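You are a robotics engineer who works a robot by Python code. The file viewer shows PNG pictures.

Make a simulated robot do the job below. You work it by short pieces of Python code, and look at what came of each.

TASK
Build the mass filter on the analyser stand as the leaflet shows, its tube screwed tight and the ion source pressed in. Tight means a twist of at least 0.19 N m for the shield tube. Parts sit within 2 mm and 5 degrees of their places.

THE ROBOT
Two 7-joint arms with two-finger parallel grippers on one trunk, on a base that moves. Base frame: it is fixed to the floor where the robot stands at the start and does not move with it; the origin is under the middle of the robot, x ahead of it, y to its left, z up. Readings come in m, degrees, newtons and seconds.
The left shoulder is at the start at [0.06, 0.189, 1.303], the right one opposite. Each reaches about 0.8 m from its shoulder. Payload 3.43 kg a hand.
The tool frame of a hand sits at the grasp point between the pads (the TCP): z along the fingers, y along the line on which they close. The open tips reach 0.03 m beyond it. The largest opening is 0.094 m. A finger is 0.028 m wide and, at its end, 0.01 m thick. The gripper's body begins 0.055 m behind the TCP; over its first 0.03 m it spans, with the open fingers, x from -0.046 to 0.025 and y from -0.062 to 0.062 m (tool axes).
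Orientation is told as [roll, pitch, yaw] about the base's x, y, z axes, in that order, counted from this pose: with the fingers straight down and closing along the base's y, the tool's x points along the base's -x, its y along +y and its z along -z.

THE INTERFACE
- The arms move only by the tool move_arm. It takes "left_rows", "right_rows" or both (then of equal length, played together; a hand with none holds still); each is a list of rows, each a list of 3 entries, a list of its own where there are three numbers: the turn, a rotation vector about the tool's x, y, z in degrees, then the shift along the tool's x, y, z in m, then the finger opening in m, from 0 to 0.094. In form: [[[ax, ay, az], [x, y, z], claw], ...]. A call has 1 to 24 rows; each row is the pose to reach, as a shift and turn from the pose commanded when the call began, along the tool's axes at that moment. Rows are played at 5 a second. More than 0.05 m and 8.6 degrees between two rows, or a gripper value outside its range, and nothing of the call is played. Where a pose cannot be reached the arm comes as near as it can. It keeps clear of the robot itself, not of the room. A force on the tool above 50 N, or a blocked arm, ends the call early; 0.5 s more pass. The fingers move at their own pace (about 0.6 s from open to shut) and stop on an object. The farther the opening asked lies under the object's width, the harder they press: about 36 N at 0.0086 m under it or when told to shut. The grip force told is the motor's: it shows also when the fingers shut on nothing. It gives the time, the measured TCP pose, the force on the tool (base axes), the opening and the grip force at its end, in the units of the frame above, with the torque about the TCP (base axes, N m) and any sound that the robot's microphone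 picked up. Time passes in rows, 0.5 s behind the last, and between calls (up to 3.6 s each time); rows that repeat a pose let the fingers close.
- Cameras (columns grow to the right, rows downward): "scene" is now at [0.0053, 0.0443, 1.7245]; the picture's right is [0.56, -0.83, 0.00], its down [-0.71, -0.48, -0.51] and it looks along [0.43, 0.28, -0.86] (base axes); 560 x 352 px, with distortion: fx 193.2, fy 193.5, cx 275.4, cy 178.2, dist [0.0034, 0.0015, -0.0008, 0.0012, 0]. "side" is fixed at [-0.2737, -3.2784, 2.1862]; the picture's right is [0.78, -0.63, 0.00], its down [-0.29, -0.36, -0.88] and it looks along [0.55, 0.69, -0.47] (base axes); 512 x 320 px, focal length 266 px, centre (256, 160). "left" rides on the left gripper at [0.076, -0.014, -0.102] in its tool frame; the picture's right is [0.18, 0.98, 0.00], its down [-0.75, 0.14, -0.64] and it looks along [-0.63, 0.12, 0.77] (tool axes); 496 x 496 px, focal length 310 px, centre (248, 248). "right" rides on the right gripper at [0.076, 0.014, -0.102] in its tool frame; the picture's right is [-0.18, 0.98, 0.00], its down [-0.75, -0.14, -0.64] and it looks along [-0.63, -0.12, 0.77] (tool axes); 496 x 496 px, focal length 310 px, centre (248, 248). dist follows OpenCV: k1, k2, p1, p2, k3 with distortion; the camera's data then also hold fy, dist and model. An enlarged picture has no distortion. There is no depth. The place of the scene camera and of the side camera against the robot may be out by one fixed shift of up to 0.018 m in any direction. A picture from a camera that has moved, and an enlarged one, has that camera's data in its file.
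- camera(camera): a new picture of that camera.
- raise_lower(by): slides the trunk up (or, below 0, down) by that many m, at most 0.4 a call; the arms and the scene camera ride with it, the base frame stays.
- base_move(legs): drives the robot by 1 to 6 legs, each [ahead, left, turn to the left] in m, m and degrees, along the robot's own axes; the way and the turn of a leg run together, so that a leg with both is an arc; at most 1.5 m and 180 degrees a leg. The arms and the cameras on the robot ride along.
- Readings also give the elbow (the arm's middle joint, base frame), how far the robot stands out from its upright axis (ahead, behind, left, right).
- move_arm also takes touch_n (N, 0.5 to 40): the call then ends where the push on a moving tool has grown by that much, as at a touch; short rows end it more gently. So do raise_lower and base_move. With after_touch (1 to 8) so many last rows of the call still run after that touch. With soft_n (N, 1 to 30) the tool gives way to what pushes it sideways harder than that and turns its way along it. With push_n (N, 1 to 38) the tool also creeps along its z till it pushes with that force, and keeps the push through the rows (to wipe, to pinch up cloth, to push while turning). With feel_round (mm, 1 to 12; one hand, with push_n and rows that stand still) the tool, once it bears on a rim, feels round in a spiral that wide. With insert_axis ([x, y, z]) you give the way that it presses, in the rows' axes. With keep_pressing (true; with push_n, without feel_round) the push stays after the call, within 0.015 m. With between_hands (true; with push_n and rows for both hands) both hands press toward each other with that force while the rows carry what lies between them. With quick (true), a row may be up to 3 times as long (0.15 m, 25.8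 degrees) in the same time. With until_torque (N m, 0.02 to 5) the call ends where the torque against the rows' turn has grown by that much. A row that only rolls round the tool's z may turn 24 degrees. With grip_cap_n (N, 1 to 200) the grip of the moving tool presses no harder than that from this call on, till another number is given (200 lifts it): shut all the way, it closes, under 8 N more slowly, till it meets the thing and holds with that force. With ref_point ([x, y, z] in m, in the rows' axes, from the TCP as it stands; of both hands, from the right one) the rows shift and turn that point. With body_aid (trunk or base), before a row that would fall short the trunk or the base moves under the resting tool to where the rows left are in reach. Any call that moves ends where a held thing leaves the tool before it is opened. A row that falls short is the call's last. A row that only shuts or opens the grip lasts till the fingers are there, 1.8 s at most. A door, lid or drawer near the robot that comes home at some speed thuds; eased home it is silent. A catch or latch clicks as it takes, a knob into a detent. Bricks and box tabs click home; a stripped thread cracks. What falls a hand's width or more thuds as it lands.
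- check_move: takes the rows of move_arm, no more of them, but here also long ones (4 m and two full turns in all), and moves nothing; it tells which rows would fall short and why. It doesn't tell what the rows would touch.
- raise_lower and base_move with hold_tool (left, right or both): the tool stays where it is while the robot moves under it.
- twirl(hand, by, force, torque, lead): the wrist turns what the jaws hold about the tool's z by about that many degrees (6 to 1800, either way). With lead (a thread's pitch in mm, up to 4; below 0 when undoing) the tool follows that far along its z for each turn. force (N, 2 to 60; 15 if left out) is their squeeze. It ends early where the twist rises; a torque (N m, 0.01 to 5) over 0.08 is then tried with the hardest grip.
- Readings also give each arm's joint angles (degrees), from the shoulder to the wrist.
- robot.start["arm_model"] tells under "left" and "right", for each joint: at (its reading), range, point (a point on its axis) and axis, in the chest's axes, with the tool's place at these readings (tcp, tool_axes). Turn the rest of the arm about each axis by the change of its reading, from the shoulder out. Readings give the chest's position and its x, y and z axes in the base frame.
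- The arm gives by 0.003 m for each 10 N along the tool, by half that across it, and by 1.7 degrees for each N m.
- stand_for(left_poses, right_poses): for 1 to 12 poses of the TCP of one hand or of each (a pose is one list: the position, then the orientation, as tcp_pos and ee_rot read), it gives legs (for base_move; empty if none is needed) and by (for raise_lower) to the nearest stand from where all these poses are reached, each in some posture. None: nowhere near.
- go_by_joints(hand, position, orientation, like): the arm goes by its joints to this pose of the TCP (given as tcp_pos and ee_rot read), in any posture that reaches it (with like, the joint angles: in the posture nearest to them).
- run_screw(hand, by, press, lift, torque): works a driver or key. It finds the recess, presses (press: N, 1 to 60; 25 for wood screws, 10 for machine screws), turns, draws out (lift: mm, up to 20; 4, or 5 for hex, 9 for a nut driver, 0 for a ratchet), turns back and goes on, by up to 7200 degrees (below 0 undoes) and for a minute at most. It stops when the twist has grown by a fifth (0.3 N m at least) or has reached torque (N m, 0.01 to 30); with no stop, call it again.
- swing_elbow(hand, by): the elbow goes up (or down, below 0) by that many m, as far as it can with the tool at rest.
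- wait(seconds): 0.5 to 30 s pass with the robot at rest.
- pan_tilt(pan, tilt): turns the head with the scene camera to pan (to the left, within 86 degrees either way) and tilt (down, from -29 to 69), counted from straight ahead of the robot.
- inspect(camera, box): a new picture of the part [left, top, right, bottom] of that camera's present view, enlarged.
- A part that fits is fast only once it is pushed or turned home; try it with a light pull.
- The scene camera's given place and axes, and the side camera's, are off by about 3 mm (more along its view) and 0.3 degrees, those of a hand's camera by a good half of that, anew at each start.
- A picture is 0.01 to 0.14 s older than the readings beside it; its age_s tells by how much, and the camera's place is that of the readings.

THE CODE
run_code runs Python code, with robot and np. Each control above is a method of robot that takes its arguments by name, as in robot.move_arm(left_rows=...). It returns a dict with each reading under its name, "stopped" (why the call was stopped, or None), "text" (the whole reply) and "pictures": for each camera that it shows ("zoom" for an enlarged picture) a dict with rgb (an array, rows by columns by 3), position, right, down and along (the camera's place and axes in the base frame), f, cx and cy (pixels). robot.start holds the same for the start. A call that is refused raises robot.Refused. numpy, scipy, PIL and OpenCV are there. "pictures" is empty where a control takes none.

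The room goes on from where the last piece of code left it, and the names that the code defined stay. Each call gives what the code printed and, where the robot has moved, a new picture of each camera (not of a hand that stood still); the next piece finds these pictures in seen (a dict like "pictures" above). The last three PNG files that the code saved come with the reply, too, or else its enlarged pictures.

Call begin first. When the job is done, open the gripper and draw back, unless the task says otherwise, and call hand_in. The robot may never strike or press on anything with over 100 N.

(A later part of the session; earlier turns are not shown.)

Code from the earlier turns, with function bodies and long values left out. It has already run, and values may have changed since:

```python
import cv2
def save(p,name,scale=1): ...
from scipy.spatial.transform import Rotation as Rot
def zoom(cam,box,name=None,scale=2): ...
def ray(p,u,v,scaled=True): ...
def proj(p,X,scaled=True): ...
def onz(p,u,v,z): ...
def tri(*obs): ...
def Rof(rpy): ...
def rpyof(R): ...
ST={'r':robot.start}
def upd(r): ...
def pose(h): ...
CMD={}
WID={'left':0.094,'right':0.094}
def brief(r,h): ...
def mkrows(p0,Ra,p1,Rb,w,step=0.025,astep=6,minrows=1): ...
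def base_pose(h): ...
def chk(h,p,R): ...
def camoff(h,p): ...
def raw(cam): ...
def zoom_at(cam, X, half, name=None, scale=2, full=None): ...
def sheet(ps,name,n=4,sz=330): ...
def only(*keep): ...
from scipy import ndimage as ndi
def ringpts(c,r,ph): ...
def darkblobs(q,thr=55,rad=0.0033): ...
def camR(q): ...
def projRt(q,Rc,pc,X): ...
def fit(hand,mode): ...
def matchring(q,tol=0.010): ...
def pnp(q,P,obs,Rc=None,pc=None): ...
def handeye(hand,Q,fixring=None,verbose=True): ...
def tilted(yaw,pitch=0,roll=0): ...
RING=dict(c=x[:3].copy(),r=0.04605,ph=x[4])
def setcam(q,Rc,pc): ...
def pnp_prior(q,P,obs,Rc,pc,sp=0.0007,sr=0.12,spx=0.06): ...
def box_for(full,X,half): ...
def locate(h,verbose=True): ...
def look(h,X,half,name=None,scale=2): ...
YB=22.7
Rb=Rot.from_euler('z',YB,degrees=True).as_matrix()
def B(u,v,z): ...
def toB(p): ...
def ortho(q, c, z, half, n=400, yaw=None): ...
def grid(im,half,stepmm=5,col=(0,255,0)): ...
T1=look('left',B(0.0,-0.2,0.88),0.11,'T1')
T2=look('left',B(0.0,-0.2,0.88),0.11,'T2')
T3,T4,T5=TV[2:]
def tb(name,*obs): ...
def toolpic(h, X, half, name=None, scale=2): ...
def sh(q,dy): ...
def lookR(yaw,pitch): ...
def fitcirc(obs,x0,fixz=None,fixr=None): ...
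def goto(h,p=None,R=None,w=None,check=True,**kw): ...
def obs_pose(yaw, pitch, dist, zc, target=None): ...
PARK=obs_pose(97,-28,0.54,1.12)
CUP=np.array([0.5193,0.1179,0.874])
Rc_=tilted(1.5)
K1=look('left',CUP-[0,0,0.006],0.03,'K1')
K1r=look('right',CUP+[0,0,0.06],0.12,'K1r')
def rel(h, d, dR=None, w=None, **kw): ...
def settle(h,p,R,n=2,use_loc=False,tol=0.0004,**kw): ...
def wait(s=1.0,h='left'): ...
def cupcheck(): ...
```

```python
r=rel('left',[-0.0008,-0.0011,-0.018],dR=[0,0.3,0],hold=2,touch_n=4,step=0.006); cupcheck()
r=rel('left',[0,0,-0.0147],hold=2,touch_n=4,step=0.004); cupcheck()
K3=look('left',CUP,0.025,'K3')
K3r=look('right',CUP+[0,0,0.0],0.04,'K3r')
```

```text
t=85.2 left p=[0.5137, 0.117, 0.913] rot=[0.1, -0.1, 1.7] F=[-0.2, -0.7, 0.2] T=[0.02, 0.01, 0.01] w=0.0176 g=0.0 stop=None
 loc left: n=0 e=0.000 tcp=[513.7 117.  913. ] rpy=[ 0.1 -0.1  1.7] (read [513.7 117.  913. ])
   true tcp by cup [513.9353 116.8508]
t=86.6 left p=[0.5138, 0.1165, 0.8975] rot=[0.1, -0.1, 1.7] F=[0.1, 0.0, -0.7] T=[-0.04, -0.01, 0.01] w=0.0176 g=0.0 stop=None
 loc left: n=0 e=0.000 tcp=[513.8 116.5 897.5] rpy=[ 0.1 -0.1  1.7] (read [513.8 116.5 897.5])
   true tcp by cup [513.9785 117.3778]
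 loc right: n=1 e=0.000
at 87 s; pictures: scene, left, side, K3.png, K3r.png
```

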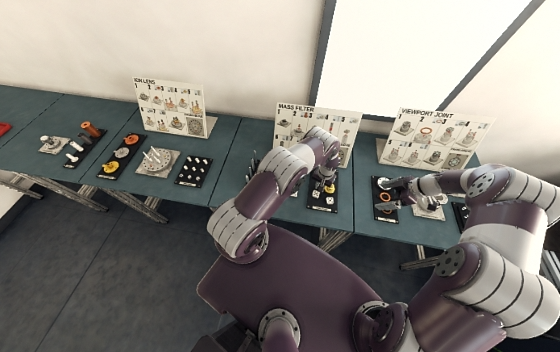

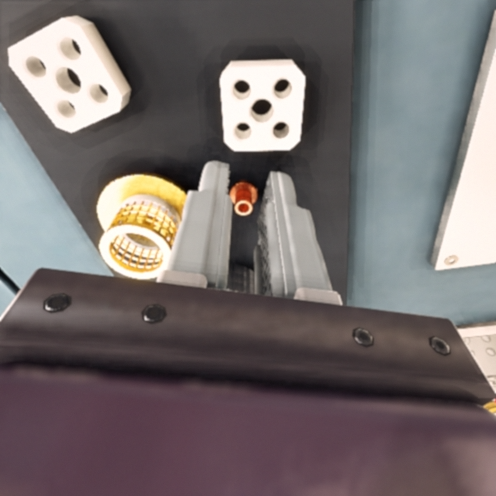

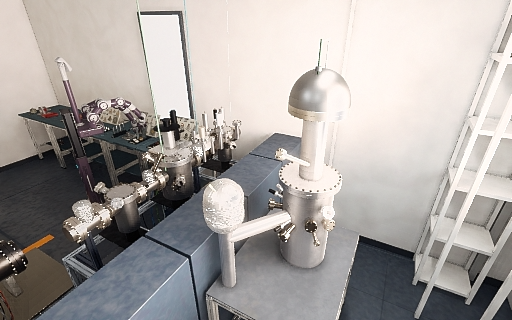

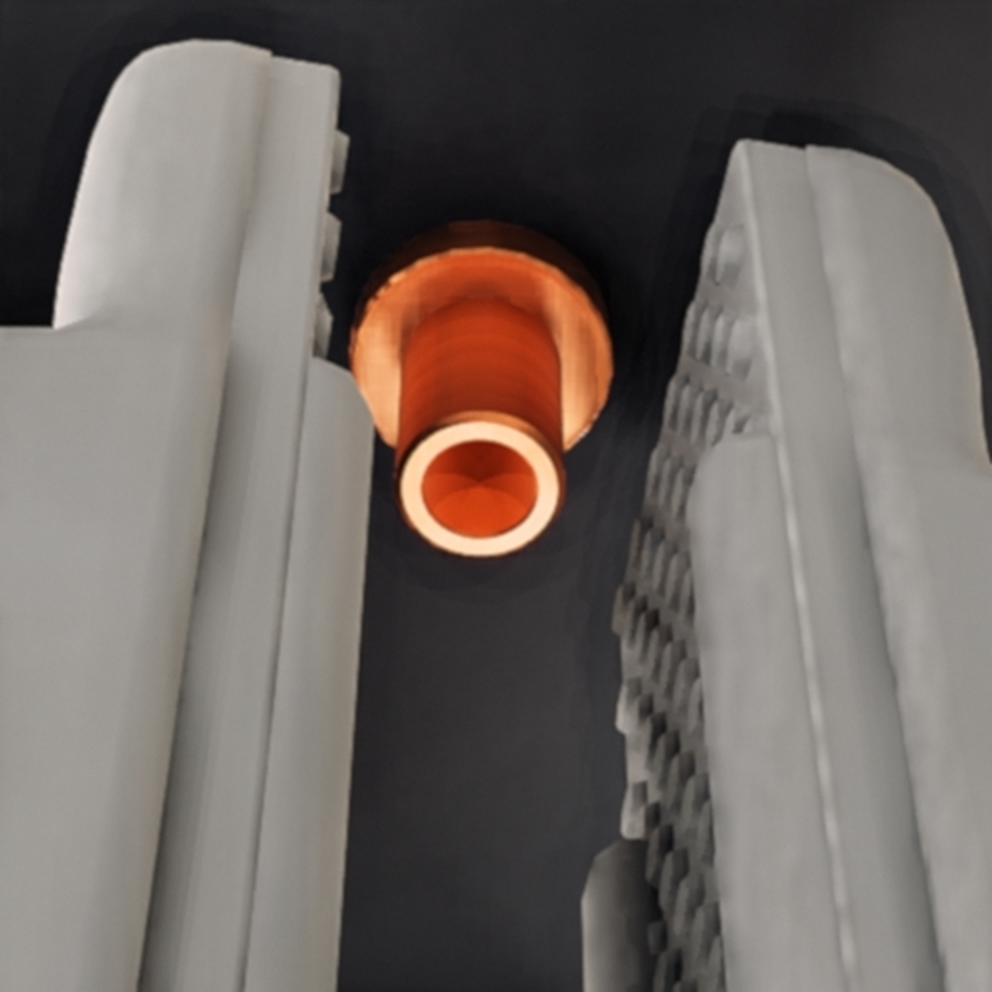

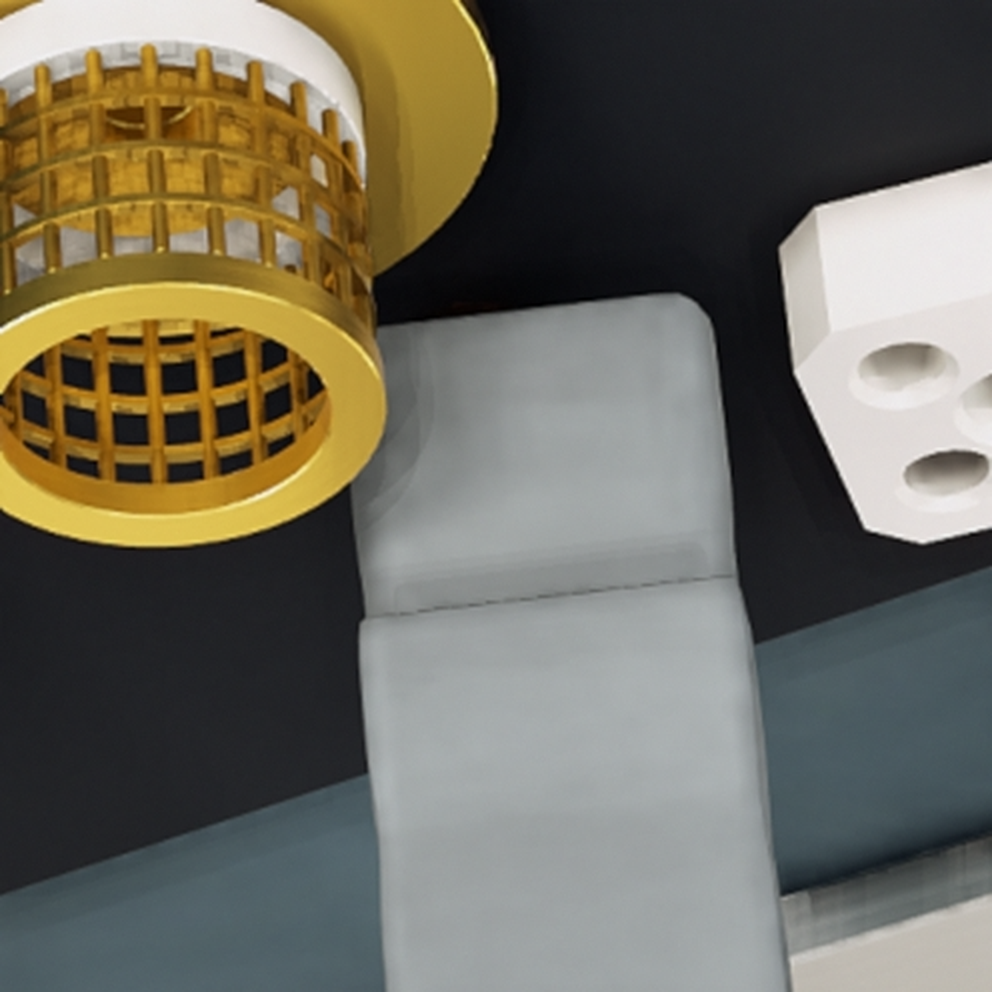

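```python
def grip(h,w,cap=None,hold=4,**kw):
    WID[h]=w
    if cap is not None: kw['grip_cap_n']=cap
    r=upd(robot.move_arm(**{h+'_rows':[[[0,0,0],[0,0,0],w]]*hold},**kw)); print(brief(r,h)); return r
r=grip('left',0.0,cap=14,hold=6)
K4=toolpic('left',[-0.005,0,0.03],0.025,'K4')
r=rel('left',[0,0,0.02],step=0.005,hold=1)
K5=toolpic('left',[-0.005,0,0.03],0.025,'K5')
K5r=look('right',CUP+[0,0,0.02],0.04,'K5r')
```

```text
t=88.6 left p=[0.514, 0.1169, 0.8972] rot=[0.2, 0.0, 1.7] F=[-1.0, -1.2, 1.2] T=[-0.01, -0.01, 0.03] w=0.0074 g=12.6 stop=None
t=89.9 left p=[0.5161, 0.117, 0.9178] rot=[0.2, 0.0, 1.7] F=[0.3, -0.5, 0.5] T=[0.0, 0.01, 0.01] w=0.0074 g=12.8 stop=None
 loc right: n=2 e=0.000
at 90 s; pictures: scene, left, side, K4.png, K5.png, K5r.png
```

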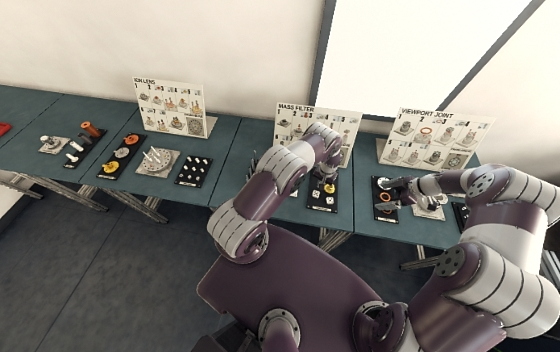

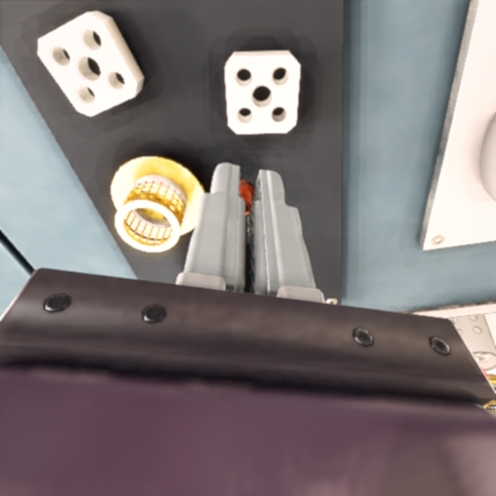

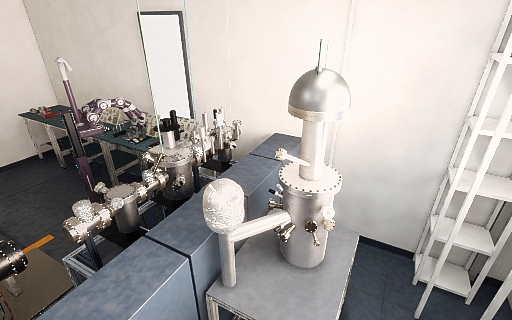

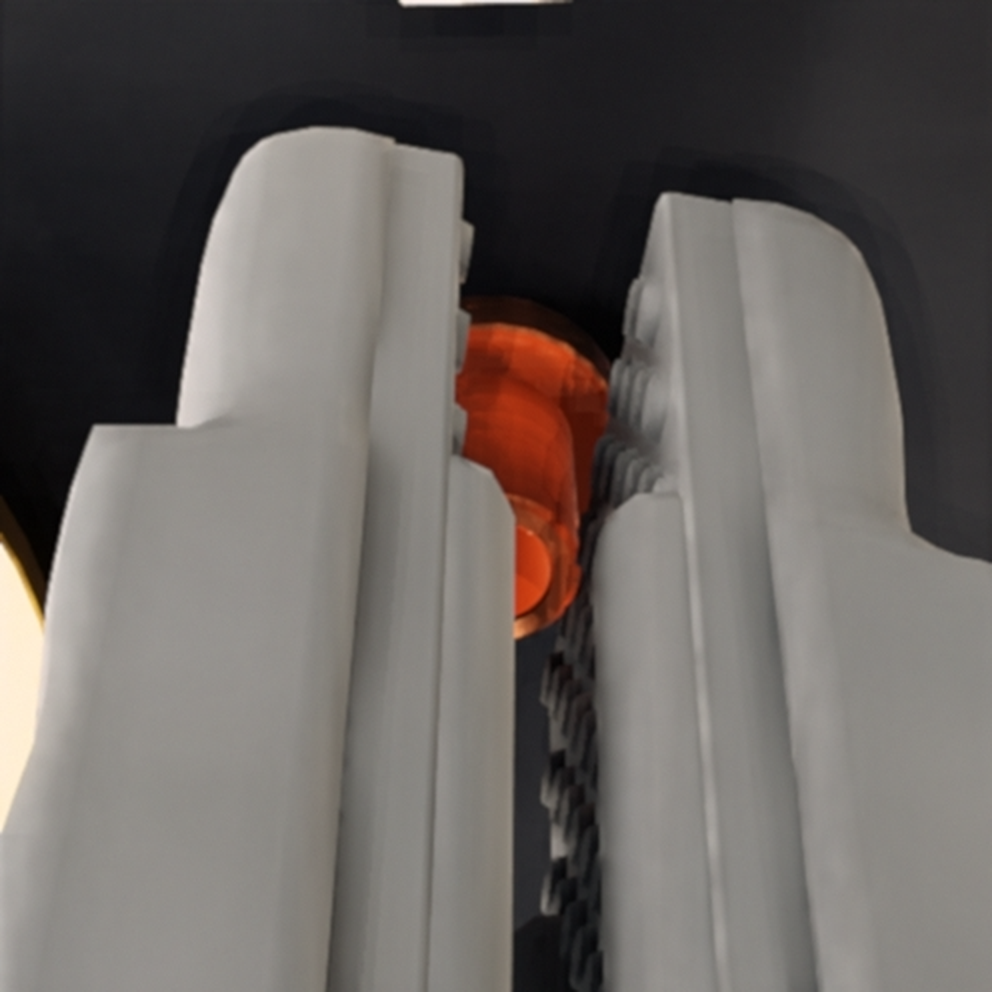

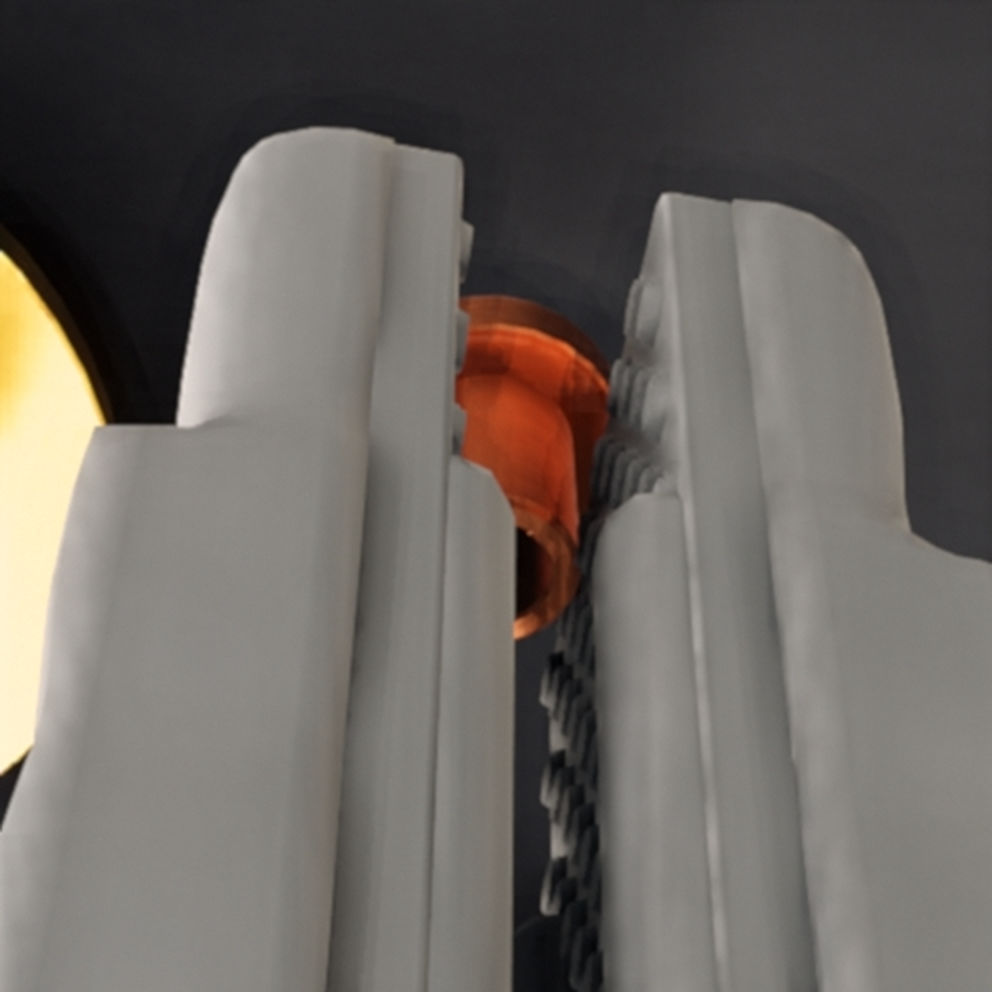

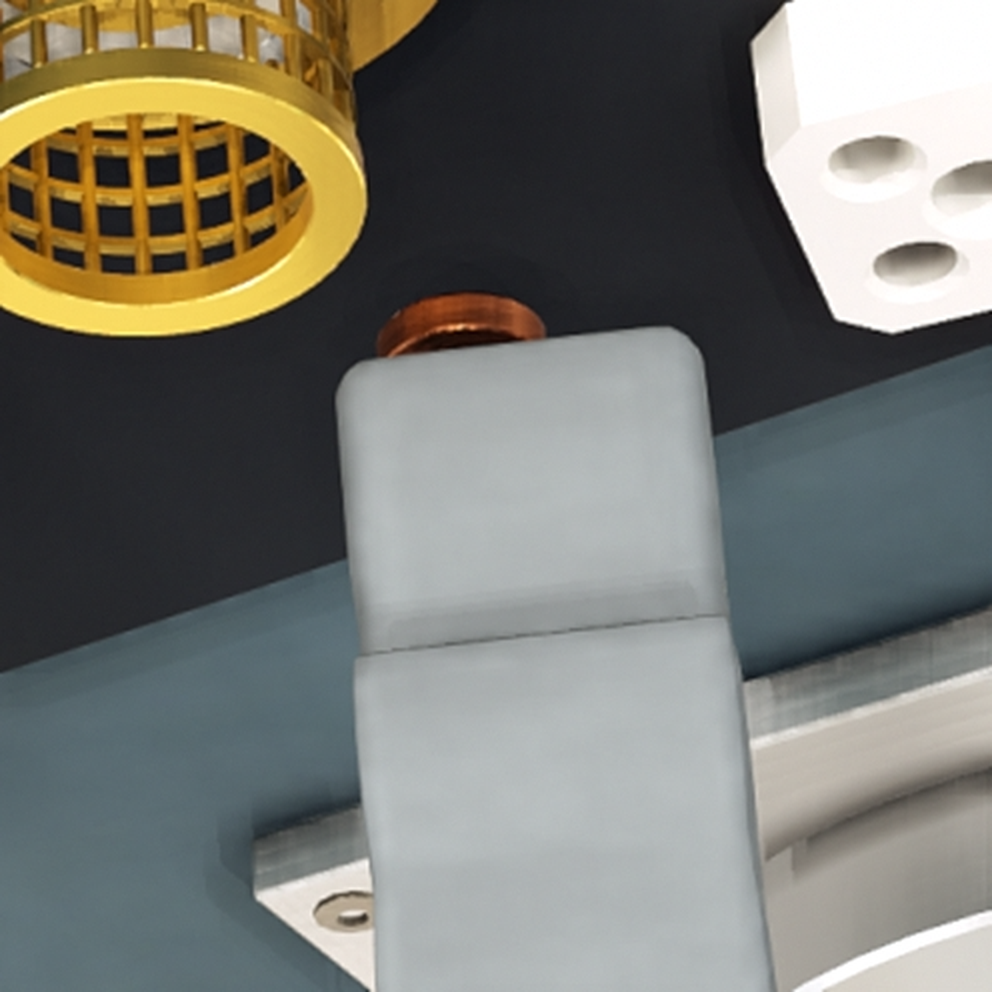

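```python
def circ(c,r,n=60,R=np.eye(3)):
    a=np.linspace(0,2*np.pi,n); return np.asarray(c)+np.stack([r*np.cos(a),r*np.sin(a),0*a],1)@R.T
def overlay(q,curves,name,gain=1.0):
    s=q.get('scale',1); im=cv2.resize(q['rgb'],None,fx=s,fy=s,interpolation=cv2.INTER_CUBIC)
    im=np.clip(im*gain,0,255).astype(np.uint8)
    for c in curves:
        P,col=c if isinstance(c,tuple) else (c,(0,255,0))
        uv=proj(q,P)-0.5; cv2.polylines(im,[(uv*16).astype(np.int32)],False,col,1,cv2.LINE_AA,4)
    save(im,name+'.png'); return im
x,e=fitcirc([(K5,[(497,323),(560,340),(605,385),(470,326)])],[-0.005,0,0.0355,0.007],fixz=0.0355,fixr=0.007); print(x*1000,e)
cupH=x[:3].copy()
overlay(K5,[circ(cupH,0.007),circ(cupH+[0,0,0.003],0.007),circ(cupH-[0,0,0.012],0.0044)],'o1')
r=rel('left',[-0.01,0,0.06],step=0.015)
r=goto('left',B(-0.03,-0.10,0.99),tilted(12))
RS=tilted(YB)
def tcp_for(target,held,R): return np.asarray(target)-R@held
SC=RING['c'].copy()
def at(z,u=0,v=0): return B(u,v,z)
p=tcp_for(at(0.925),cupH+[0,0,0.003],RS)
r=goto('left',p+[0,0,0.02],RS); r=goto('left',p,RS,hold=2,step=0.01)
L=locate('left')
def held_err(L,held,target):
    X=L['t']+L['R']@held; d=(X-target)@Rb*1000; print('  held - target (u,v,z) mm',d); return X-target
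held_err(L,cupH+[0,0,0.003],at(0.9095))
q=look('left',at(0.915),0.035,'P1')
```

```text
[-5.3492 -0.3582 35.5     7.    ] 0.06100946106468862
t=91.3 left p=[0.5058, 0.1184, 0.977] rot=[0.2, 0.0, 1.7] F=[-0.4, -1.0, 0.8] T=[-0.05, -0.03, 0.02] w=0.0074 g=12.0 stop=None
t=92.7 left p=[0.4644, 0.1826, 0.9915] rot=[-0.1, 0.0, 11.7] F=[0.1, -0.1, 0.0] T=[0.02, -0.02, -0.02] w=0.0074 g=12.3 stop=None
t=94.2 left p=[0.4454, 0.2865, 0.9828] rot=[0.0, -0.4, 22.5] F=[0.5, 0.8, 0.6] T=[0.0, 0.02, 0.03] w=0.0074 g=12.6 stop=None
t=95.3 left p=[0.4463, 0.2864, 0.9642] rot=[0.0, -0.4, 22.5] F=[-0.5, -0.3, 0.3] T=[-0.02, -0.03, 0.0] w=0.0074 g=12.2 stop=None
 loc left: n=6 e=0.032 tcp=[446.5465 286.4908 963.1095] rpy=[ 0.01   -0.3609 22.5025] (read [446.3 286.4 964.2])
  held - target (u,v,z) mm [-0.9768 -1.9622 15.1439]
at 95 s; pictures: scene, left, side, o1.png, P1.png
```

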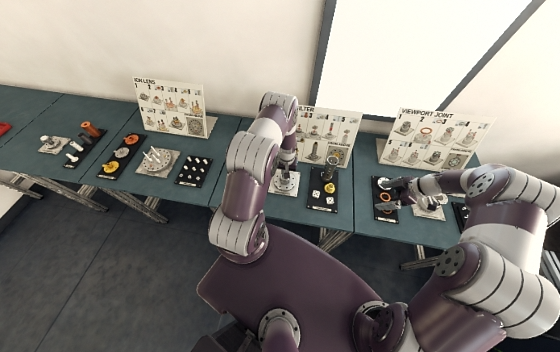

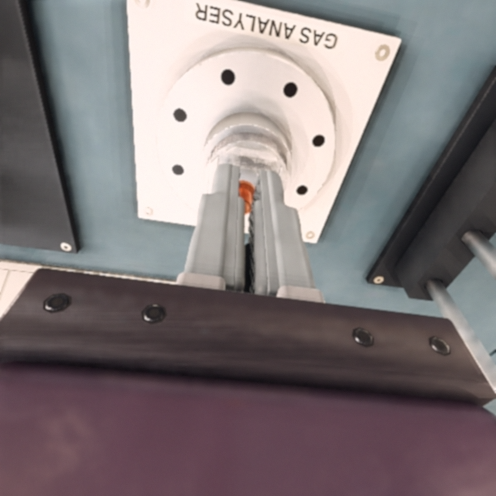

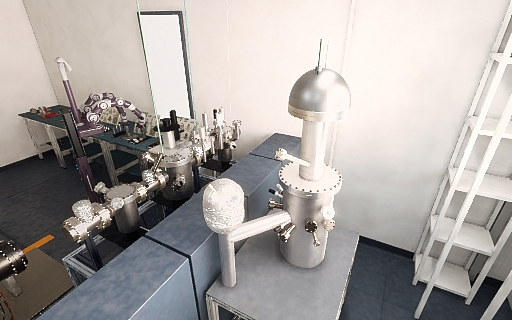

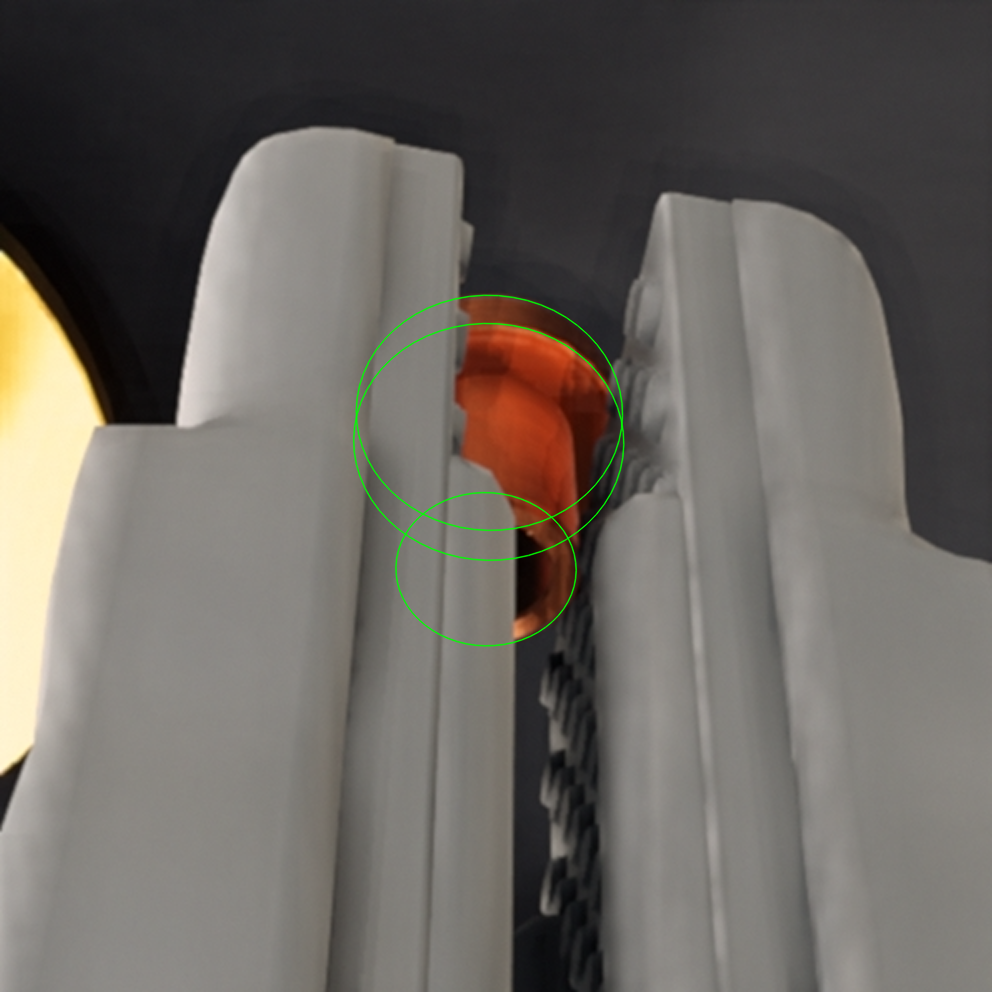

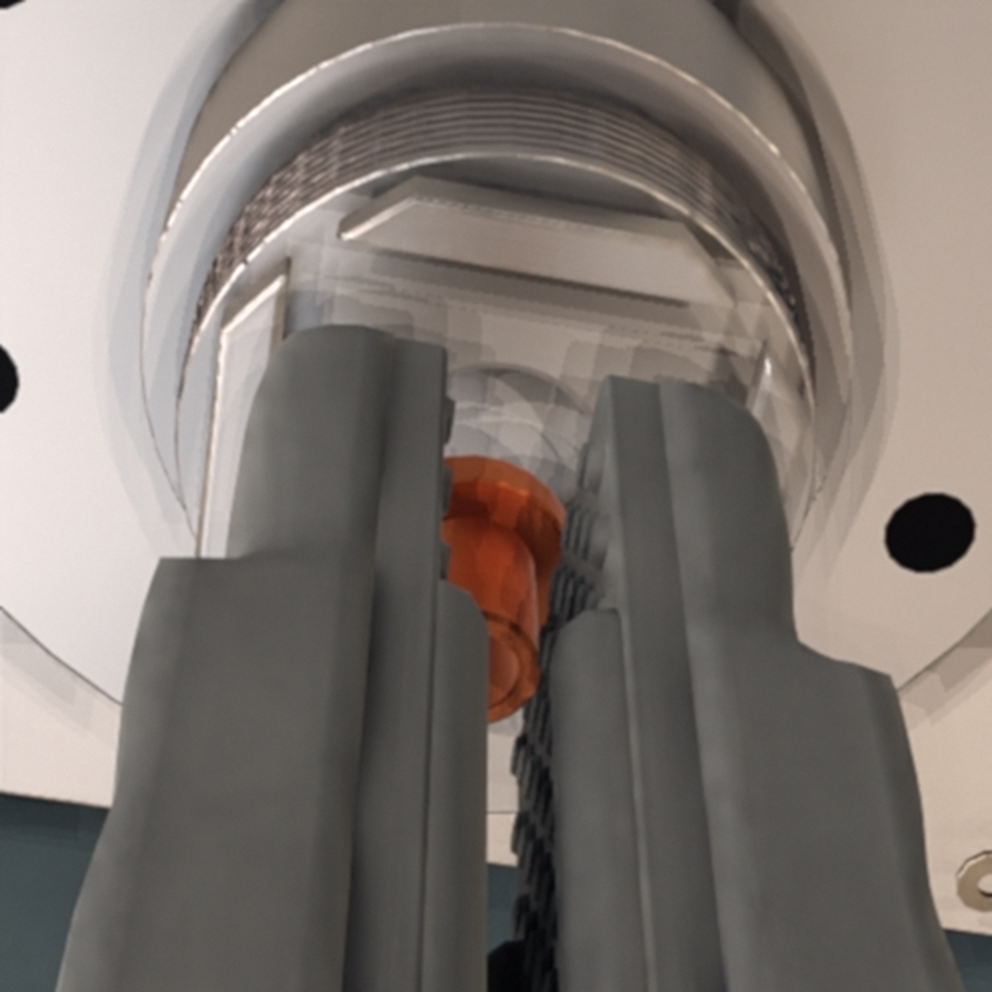

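```python
def servo(held,target,R,n=4,tol=0.00018,ztol=0.0006,rtol=0.2,gain=0.85,quiet=False,**kw):
    for i in range(n+1):
        L=locate('left',False)
        X=L['t']+L['R']@held; e=np.asarray(target)-X; er=Rot.from_matrix(R@L['R'].T).as_rotvec(degrees=True)
        if not quiet or i==n: print(f'  n={L["n"]} err uvz',(-e@Rb)*1000,'rot',-er@Rb,'F',ST['r']['left_force'])
        if (np.linalg.norm(e[:2])<tol and abs(e[2])<ztol and np.linalg.norm(er)<rtol) or i==n: return L
        if np.linalg.norm(er)<rtol*0.7: er=er*0
        g=gain if np.linalg.norm(e[:2])<0.003 else 1
        dR=Rot.from_rotvec(er*gain,degrees=True).as_matrix()
        d=np.array([e[0]*g,e[1]*g,e[2]])-(dR@L['R']@held-L['R']@held)
        r=rel('left',d,dR=er*gain,hold=3,verbose=False,**{'step':0.005,**kw})
        if r['stopped']: print('STOP',brief(r,'left')); return None
cupB=np.array([-0.00535,-0.0002,0.0385])
L=servo(cupB,at(0.9165),RS,touch_n=3)
L=servo(cupB,at(0.9115),RS,touch_n=3)
q=look('left',at(0.912),0.025,'P1')
overlay(q,[circ(at(0.9095),0.0078),(circ(q['t']+q['R']@cupB,0.007),(0,0,255))],'o1')
q=look('right',at(0.915),0.035,'P1r')
```

```text
n=6 err uvz [-0.9754 -1.804   8.144 ] rot [ 0.0094 -0.3609 -0.1974] F [-0.5, -0.3, 0.3]
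  n=6 err uvz [-0.0686  0.4651 -0.0999] rot [-0.0654  0.1681  0.3151] F [-0.3, -0.3, -0.7]
  n=6 err uvz [ 0.1226  0.1218 -0.1598] rot [-0.0576  0.3101 -0.1902] F [0.3, 0.3, 0.3]
  n=6 err uvz [ 0.2345 -0.2207 -0.1209] rot [ 0.0344 -0.1445 -0.1927] F [-0.8, 0.4, -0.8]
  n=6 err uvz [ 0.2536 -0.5065  0.865 ] rot [ 0.0579 -0.0832  0.3071] F [-0.4, -0.1, -0.2]
  n=6 err uvz [ 0.2536 -0.5065  5.865 ] rot [ 0.0579 -0.0832  0.3071] F [-0.4, -0.1, -0.2]
  n=6 err uvz [0.1104 0.0012 0.3341] rot [ 0.0841 -0.0227 -0.1961] F [-0.3, 0.8, -0.4]
  n=6 err uvz [0.0843 0.0191 0.3232] rot [ 0.0769 -0.0117 -0.1873] F [-0.1, -0.2, 0.1]
  n=6 err uvz [ 0.1926 -0.3829 -0.181 ] rot [0.0894 0.062  0.312 ] F [-0.2, 0.4, -0.9]
  n=6 err uvz [-0.8623  0.0993 -0.2299] rot [0.086  0.0873 0.3098] F [0.3, 0.4, 0.5]
 loc right: n=2 e=0.000
at 104 s; pictures: scene, left, side, P1.png, o1.png, P1r.png
```

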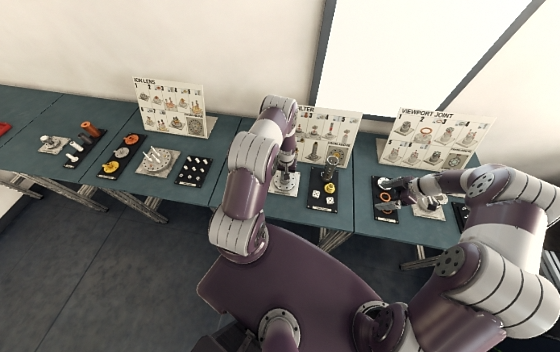

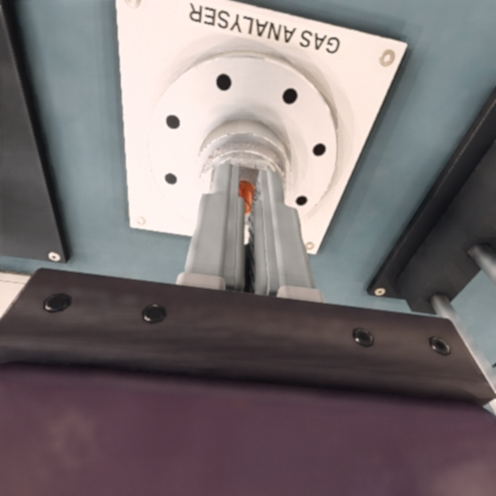

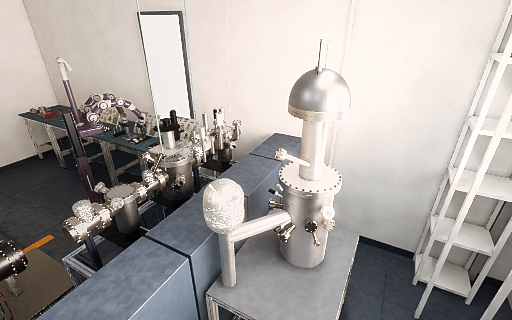

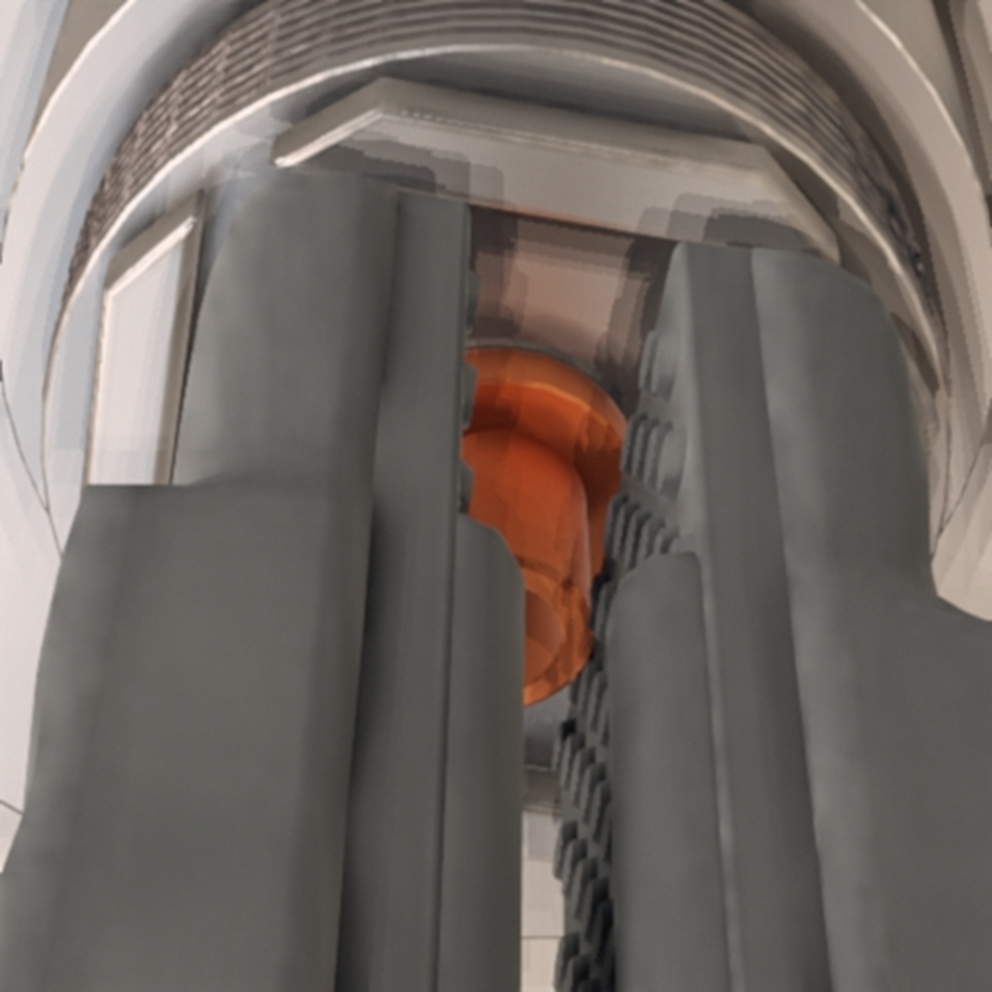

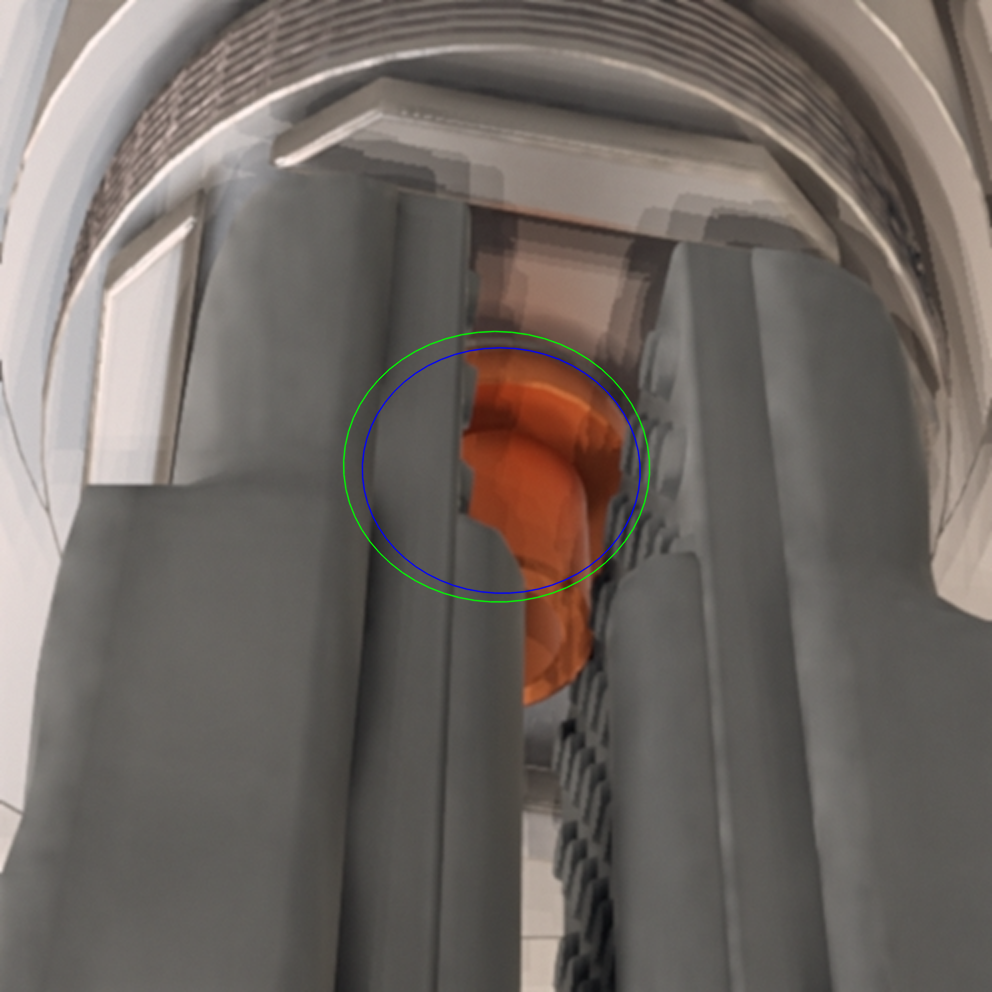

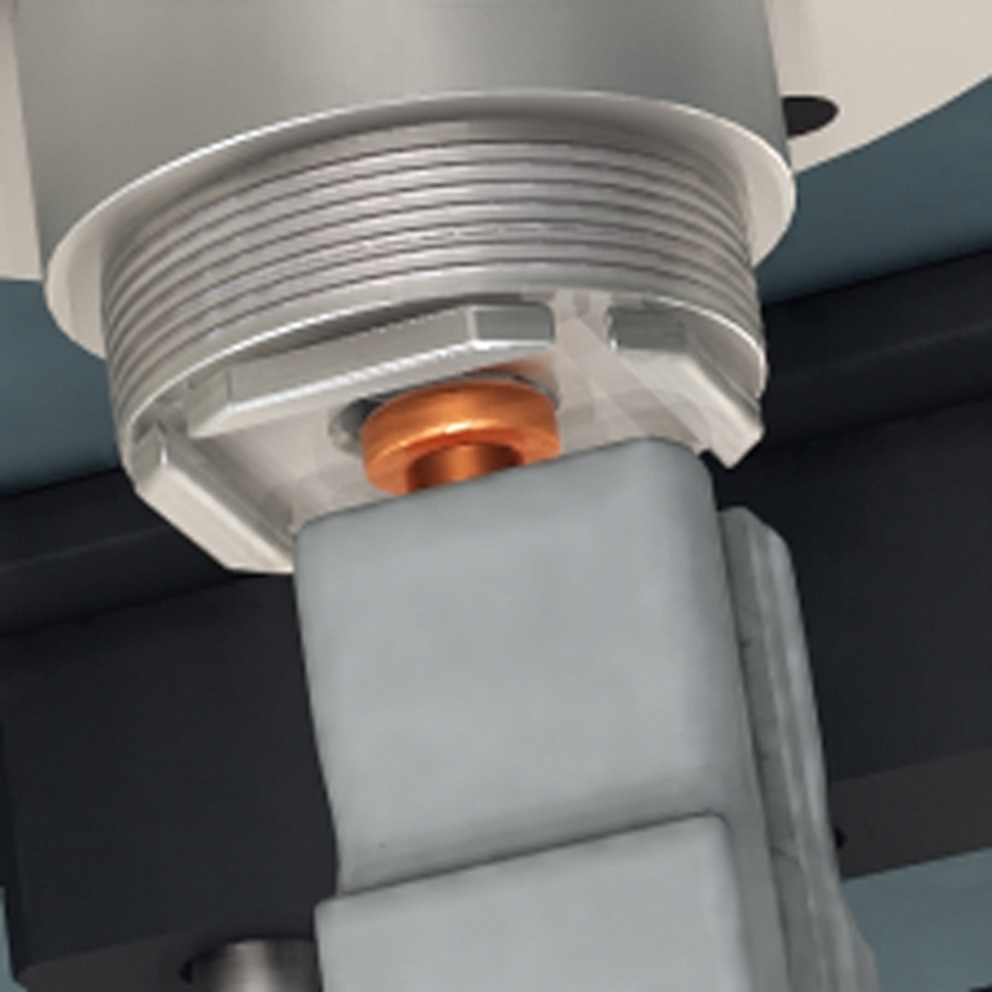

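```python
L=servo(cupB,at(0.9112),RS,touch_n=3,rtol=0.6,tol=0.00025,gain=0.7)
r=rel('left',[0,0,-0.0055],step=0.0005,touch_n=2.5,hold=2)
L=locate('left'); held_err(L,cupB,at(0.9095))
q=look('left',at(0.912),0.025,'P1')
q=look('right',at(0.915),0.035,'P1r')
```

```text
n=6 err uvz [-0.8623  0.0993  0.0701] rot [0.086  0.0873 0.3098] F [0.3, 0.4, 0.5]
  n=6 err uvz [ 0.1288 -0.0243  0.1195] rot [0.0741 0.0783 0.3033] F [-0.2, 0.4, 0.3]
t=106.6 left p=[0.4482, 0.2892, 0.9485] rot=[0.0, 0.2, 23.0] F=[-1.8, -1.0, 0.3] T=[0.0, 0.1, -0.02] w=0.0074 g=12.8 stop=stopped in row 7 (left hand): the force on the tool changed by as much as was asked; the commanded pose now lies on the row's line, as far along as the tool got
 loc left: n=6 e=0.049 tcp=[448.0515 289.0762 948.3575] rpy=[ 0.0844  0.2484 23.0058] (read [448.2 289.2 948.5])
  held - target (u,v,z) mm [1.0028 0.0973 0.3344]
 loc right: n=3 e=0.003
at 107 s; pictures: scene, side, P1.png, P1r.png
```

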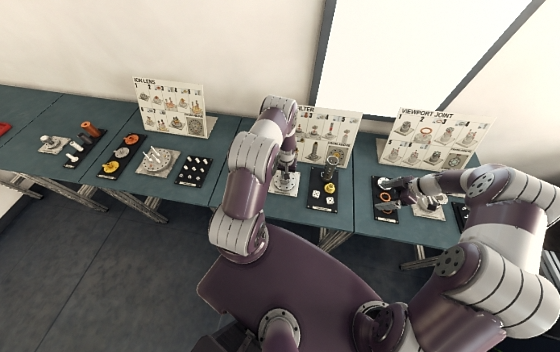

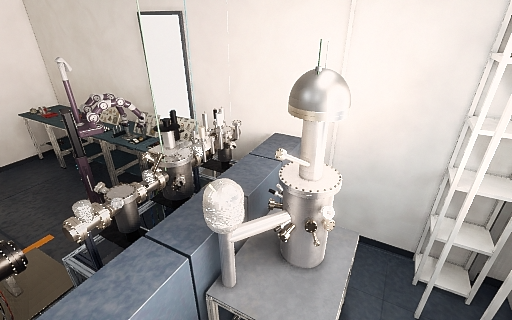

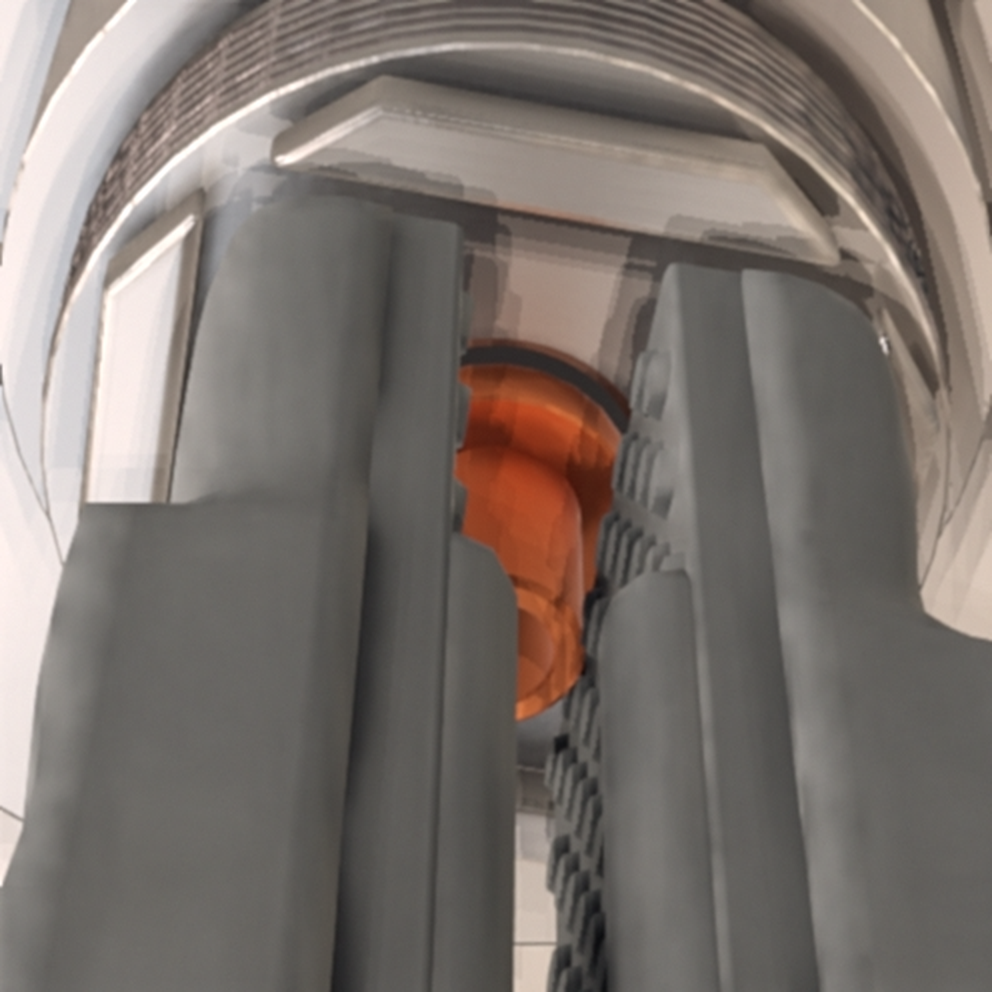

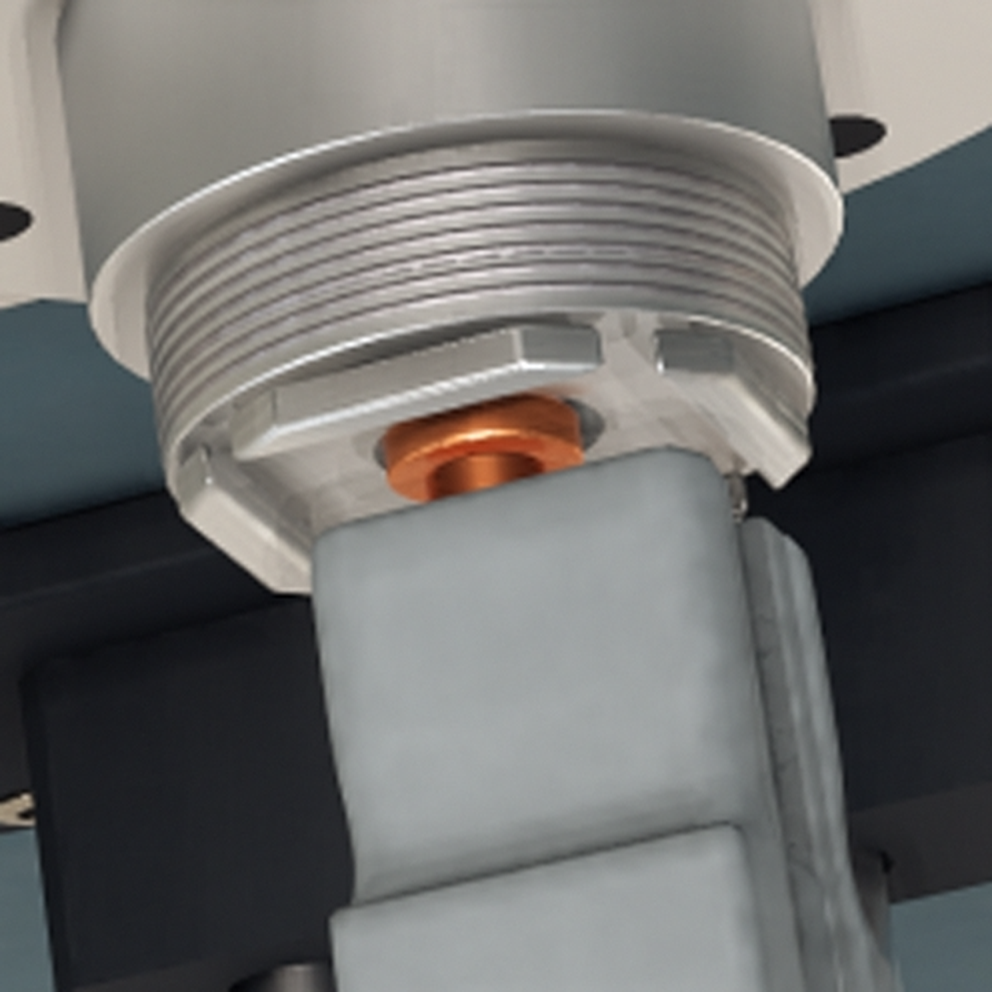

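```python
def descend(held,u,v,zend,dz=0.001,touch=3,gain=0.7,maxn=20,fz=2.5,lat=0.0006):
    for i in range(maxn):
        L=locate('left',False); X=L['t']+L['R']@held; e=at(zend,u,v)-X
        F=np.array(ST['r'].get('left_mean force',ST['r']['left_force']))
        print(f'  n={L["n"]} z={X[2]*1000:.2f} err uv',((-e@Rb)*1000)[:2],'rpy',rpyof(L['R']).round(2),'F',(F@Rb).round(1))
        if e[2]>-0.0002 or F[2]>fz: return L
        d=np.array([e[0]*gain,e[1]*gain,max(e[2],-dz) if np.linalg.norm(e[:2])<lat else 0])
        r=rel('left',d,hold=4,verbose=False,step=0.0007,touch_n=touch,minrows=2)
        if r['stopped']: print('  touch',r['left_force']); upd(robot.wait(seconds=0.6))
    return L
L=descend(cupB,0,0,0.9055,maxn=10)
q=look('left',at(0.912),0.025,'P1')
q=look('right',at(0.915),0.035,'P1r')
```

```text
n=6 z=909.83 err uv [1.0028 0.0973] rpy [ 0.08  0.25 23.01] F [-2.  -0.2  0.3]
  n=6 z=910.17 err uv [0.0538 0.7183] rpy [ 0.09  0.03 23.  ] F [ 0.4 -0.4  0.3]
  n=6 z=910.19 err uv [ 0.1991 -0.8168] rpy [ 0.12  0.07 23.01] F [0.5 0.3 0.3]
  n=6 z=910.19 err uv [1.0678 0.0437] rpy [ 0.1   0.1  23.01] F [-0.1 -0.2 -0.5]
  n=6 z=910.21 err uv [1.0653 0.0506] rpy [ 0.09  0.08 23.01] F [ 0.3 -0.1 -0.3]
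  n=6 z=910.43 err uv [-0.3536 -0.792 ] rpy [ 0.11 -0.02 23.02] F [1.  0.7 0.6]
  n=6 z=910.19 err uv [-0.4158 -0.1782] rpy [ 0.02 -0.31 22.53] F [ 2.6 -0.4  2.7]
 loc right: n=2 e=0.000
at 115 s; pictures: scene, side, P1.png, P1r.png
```

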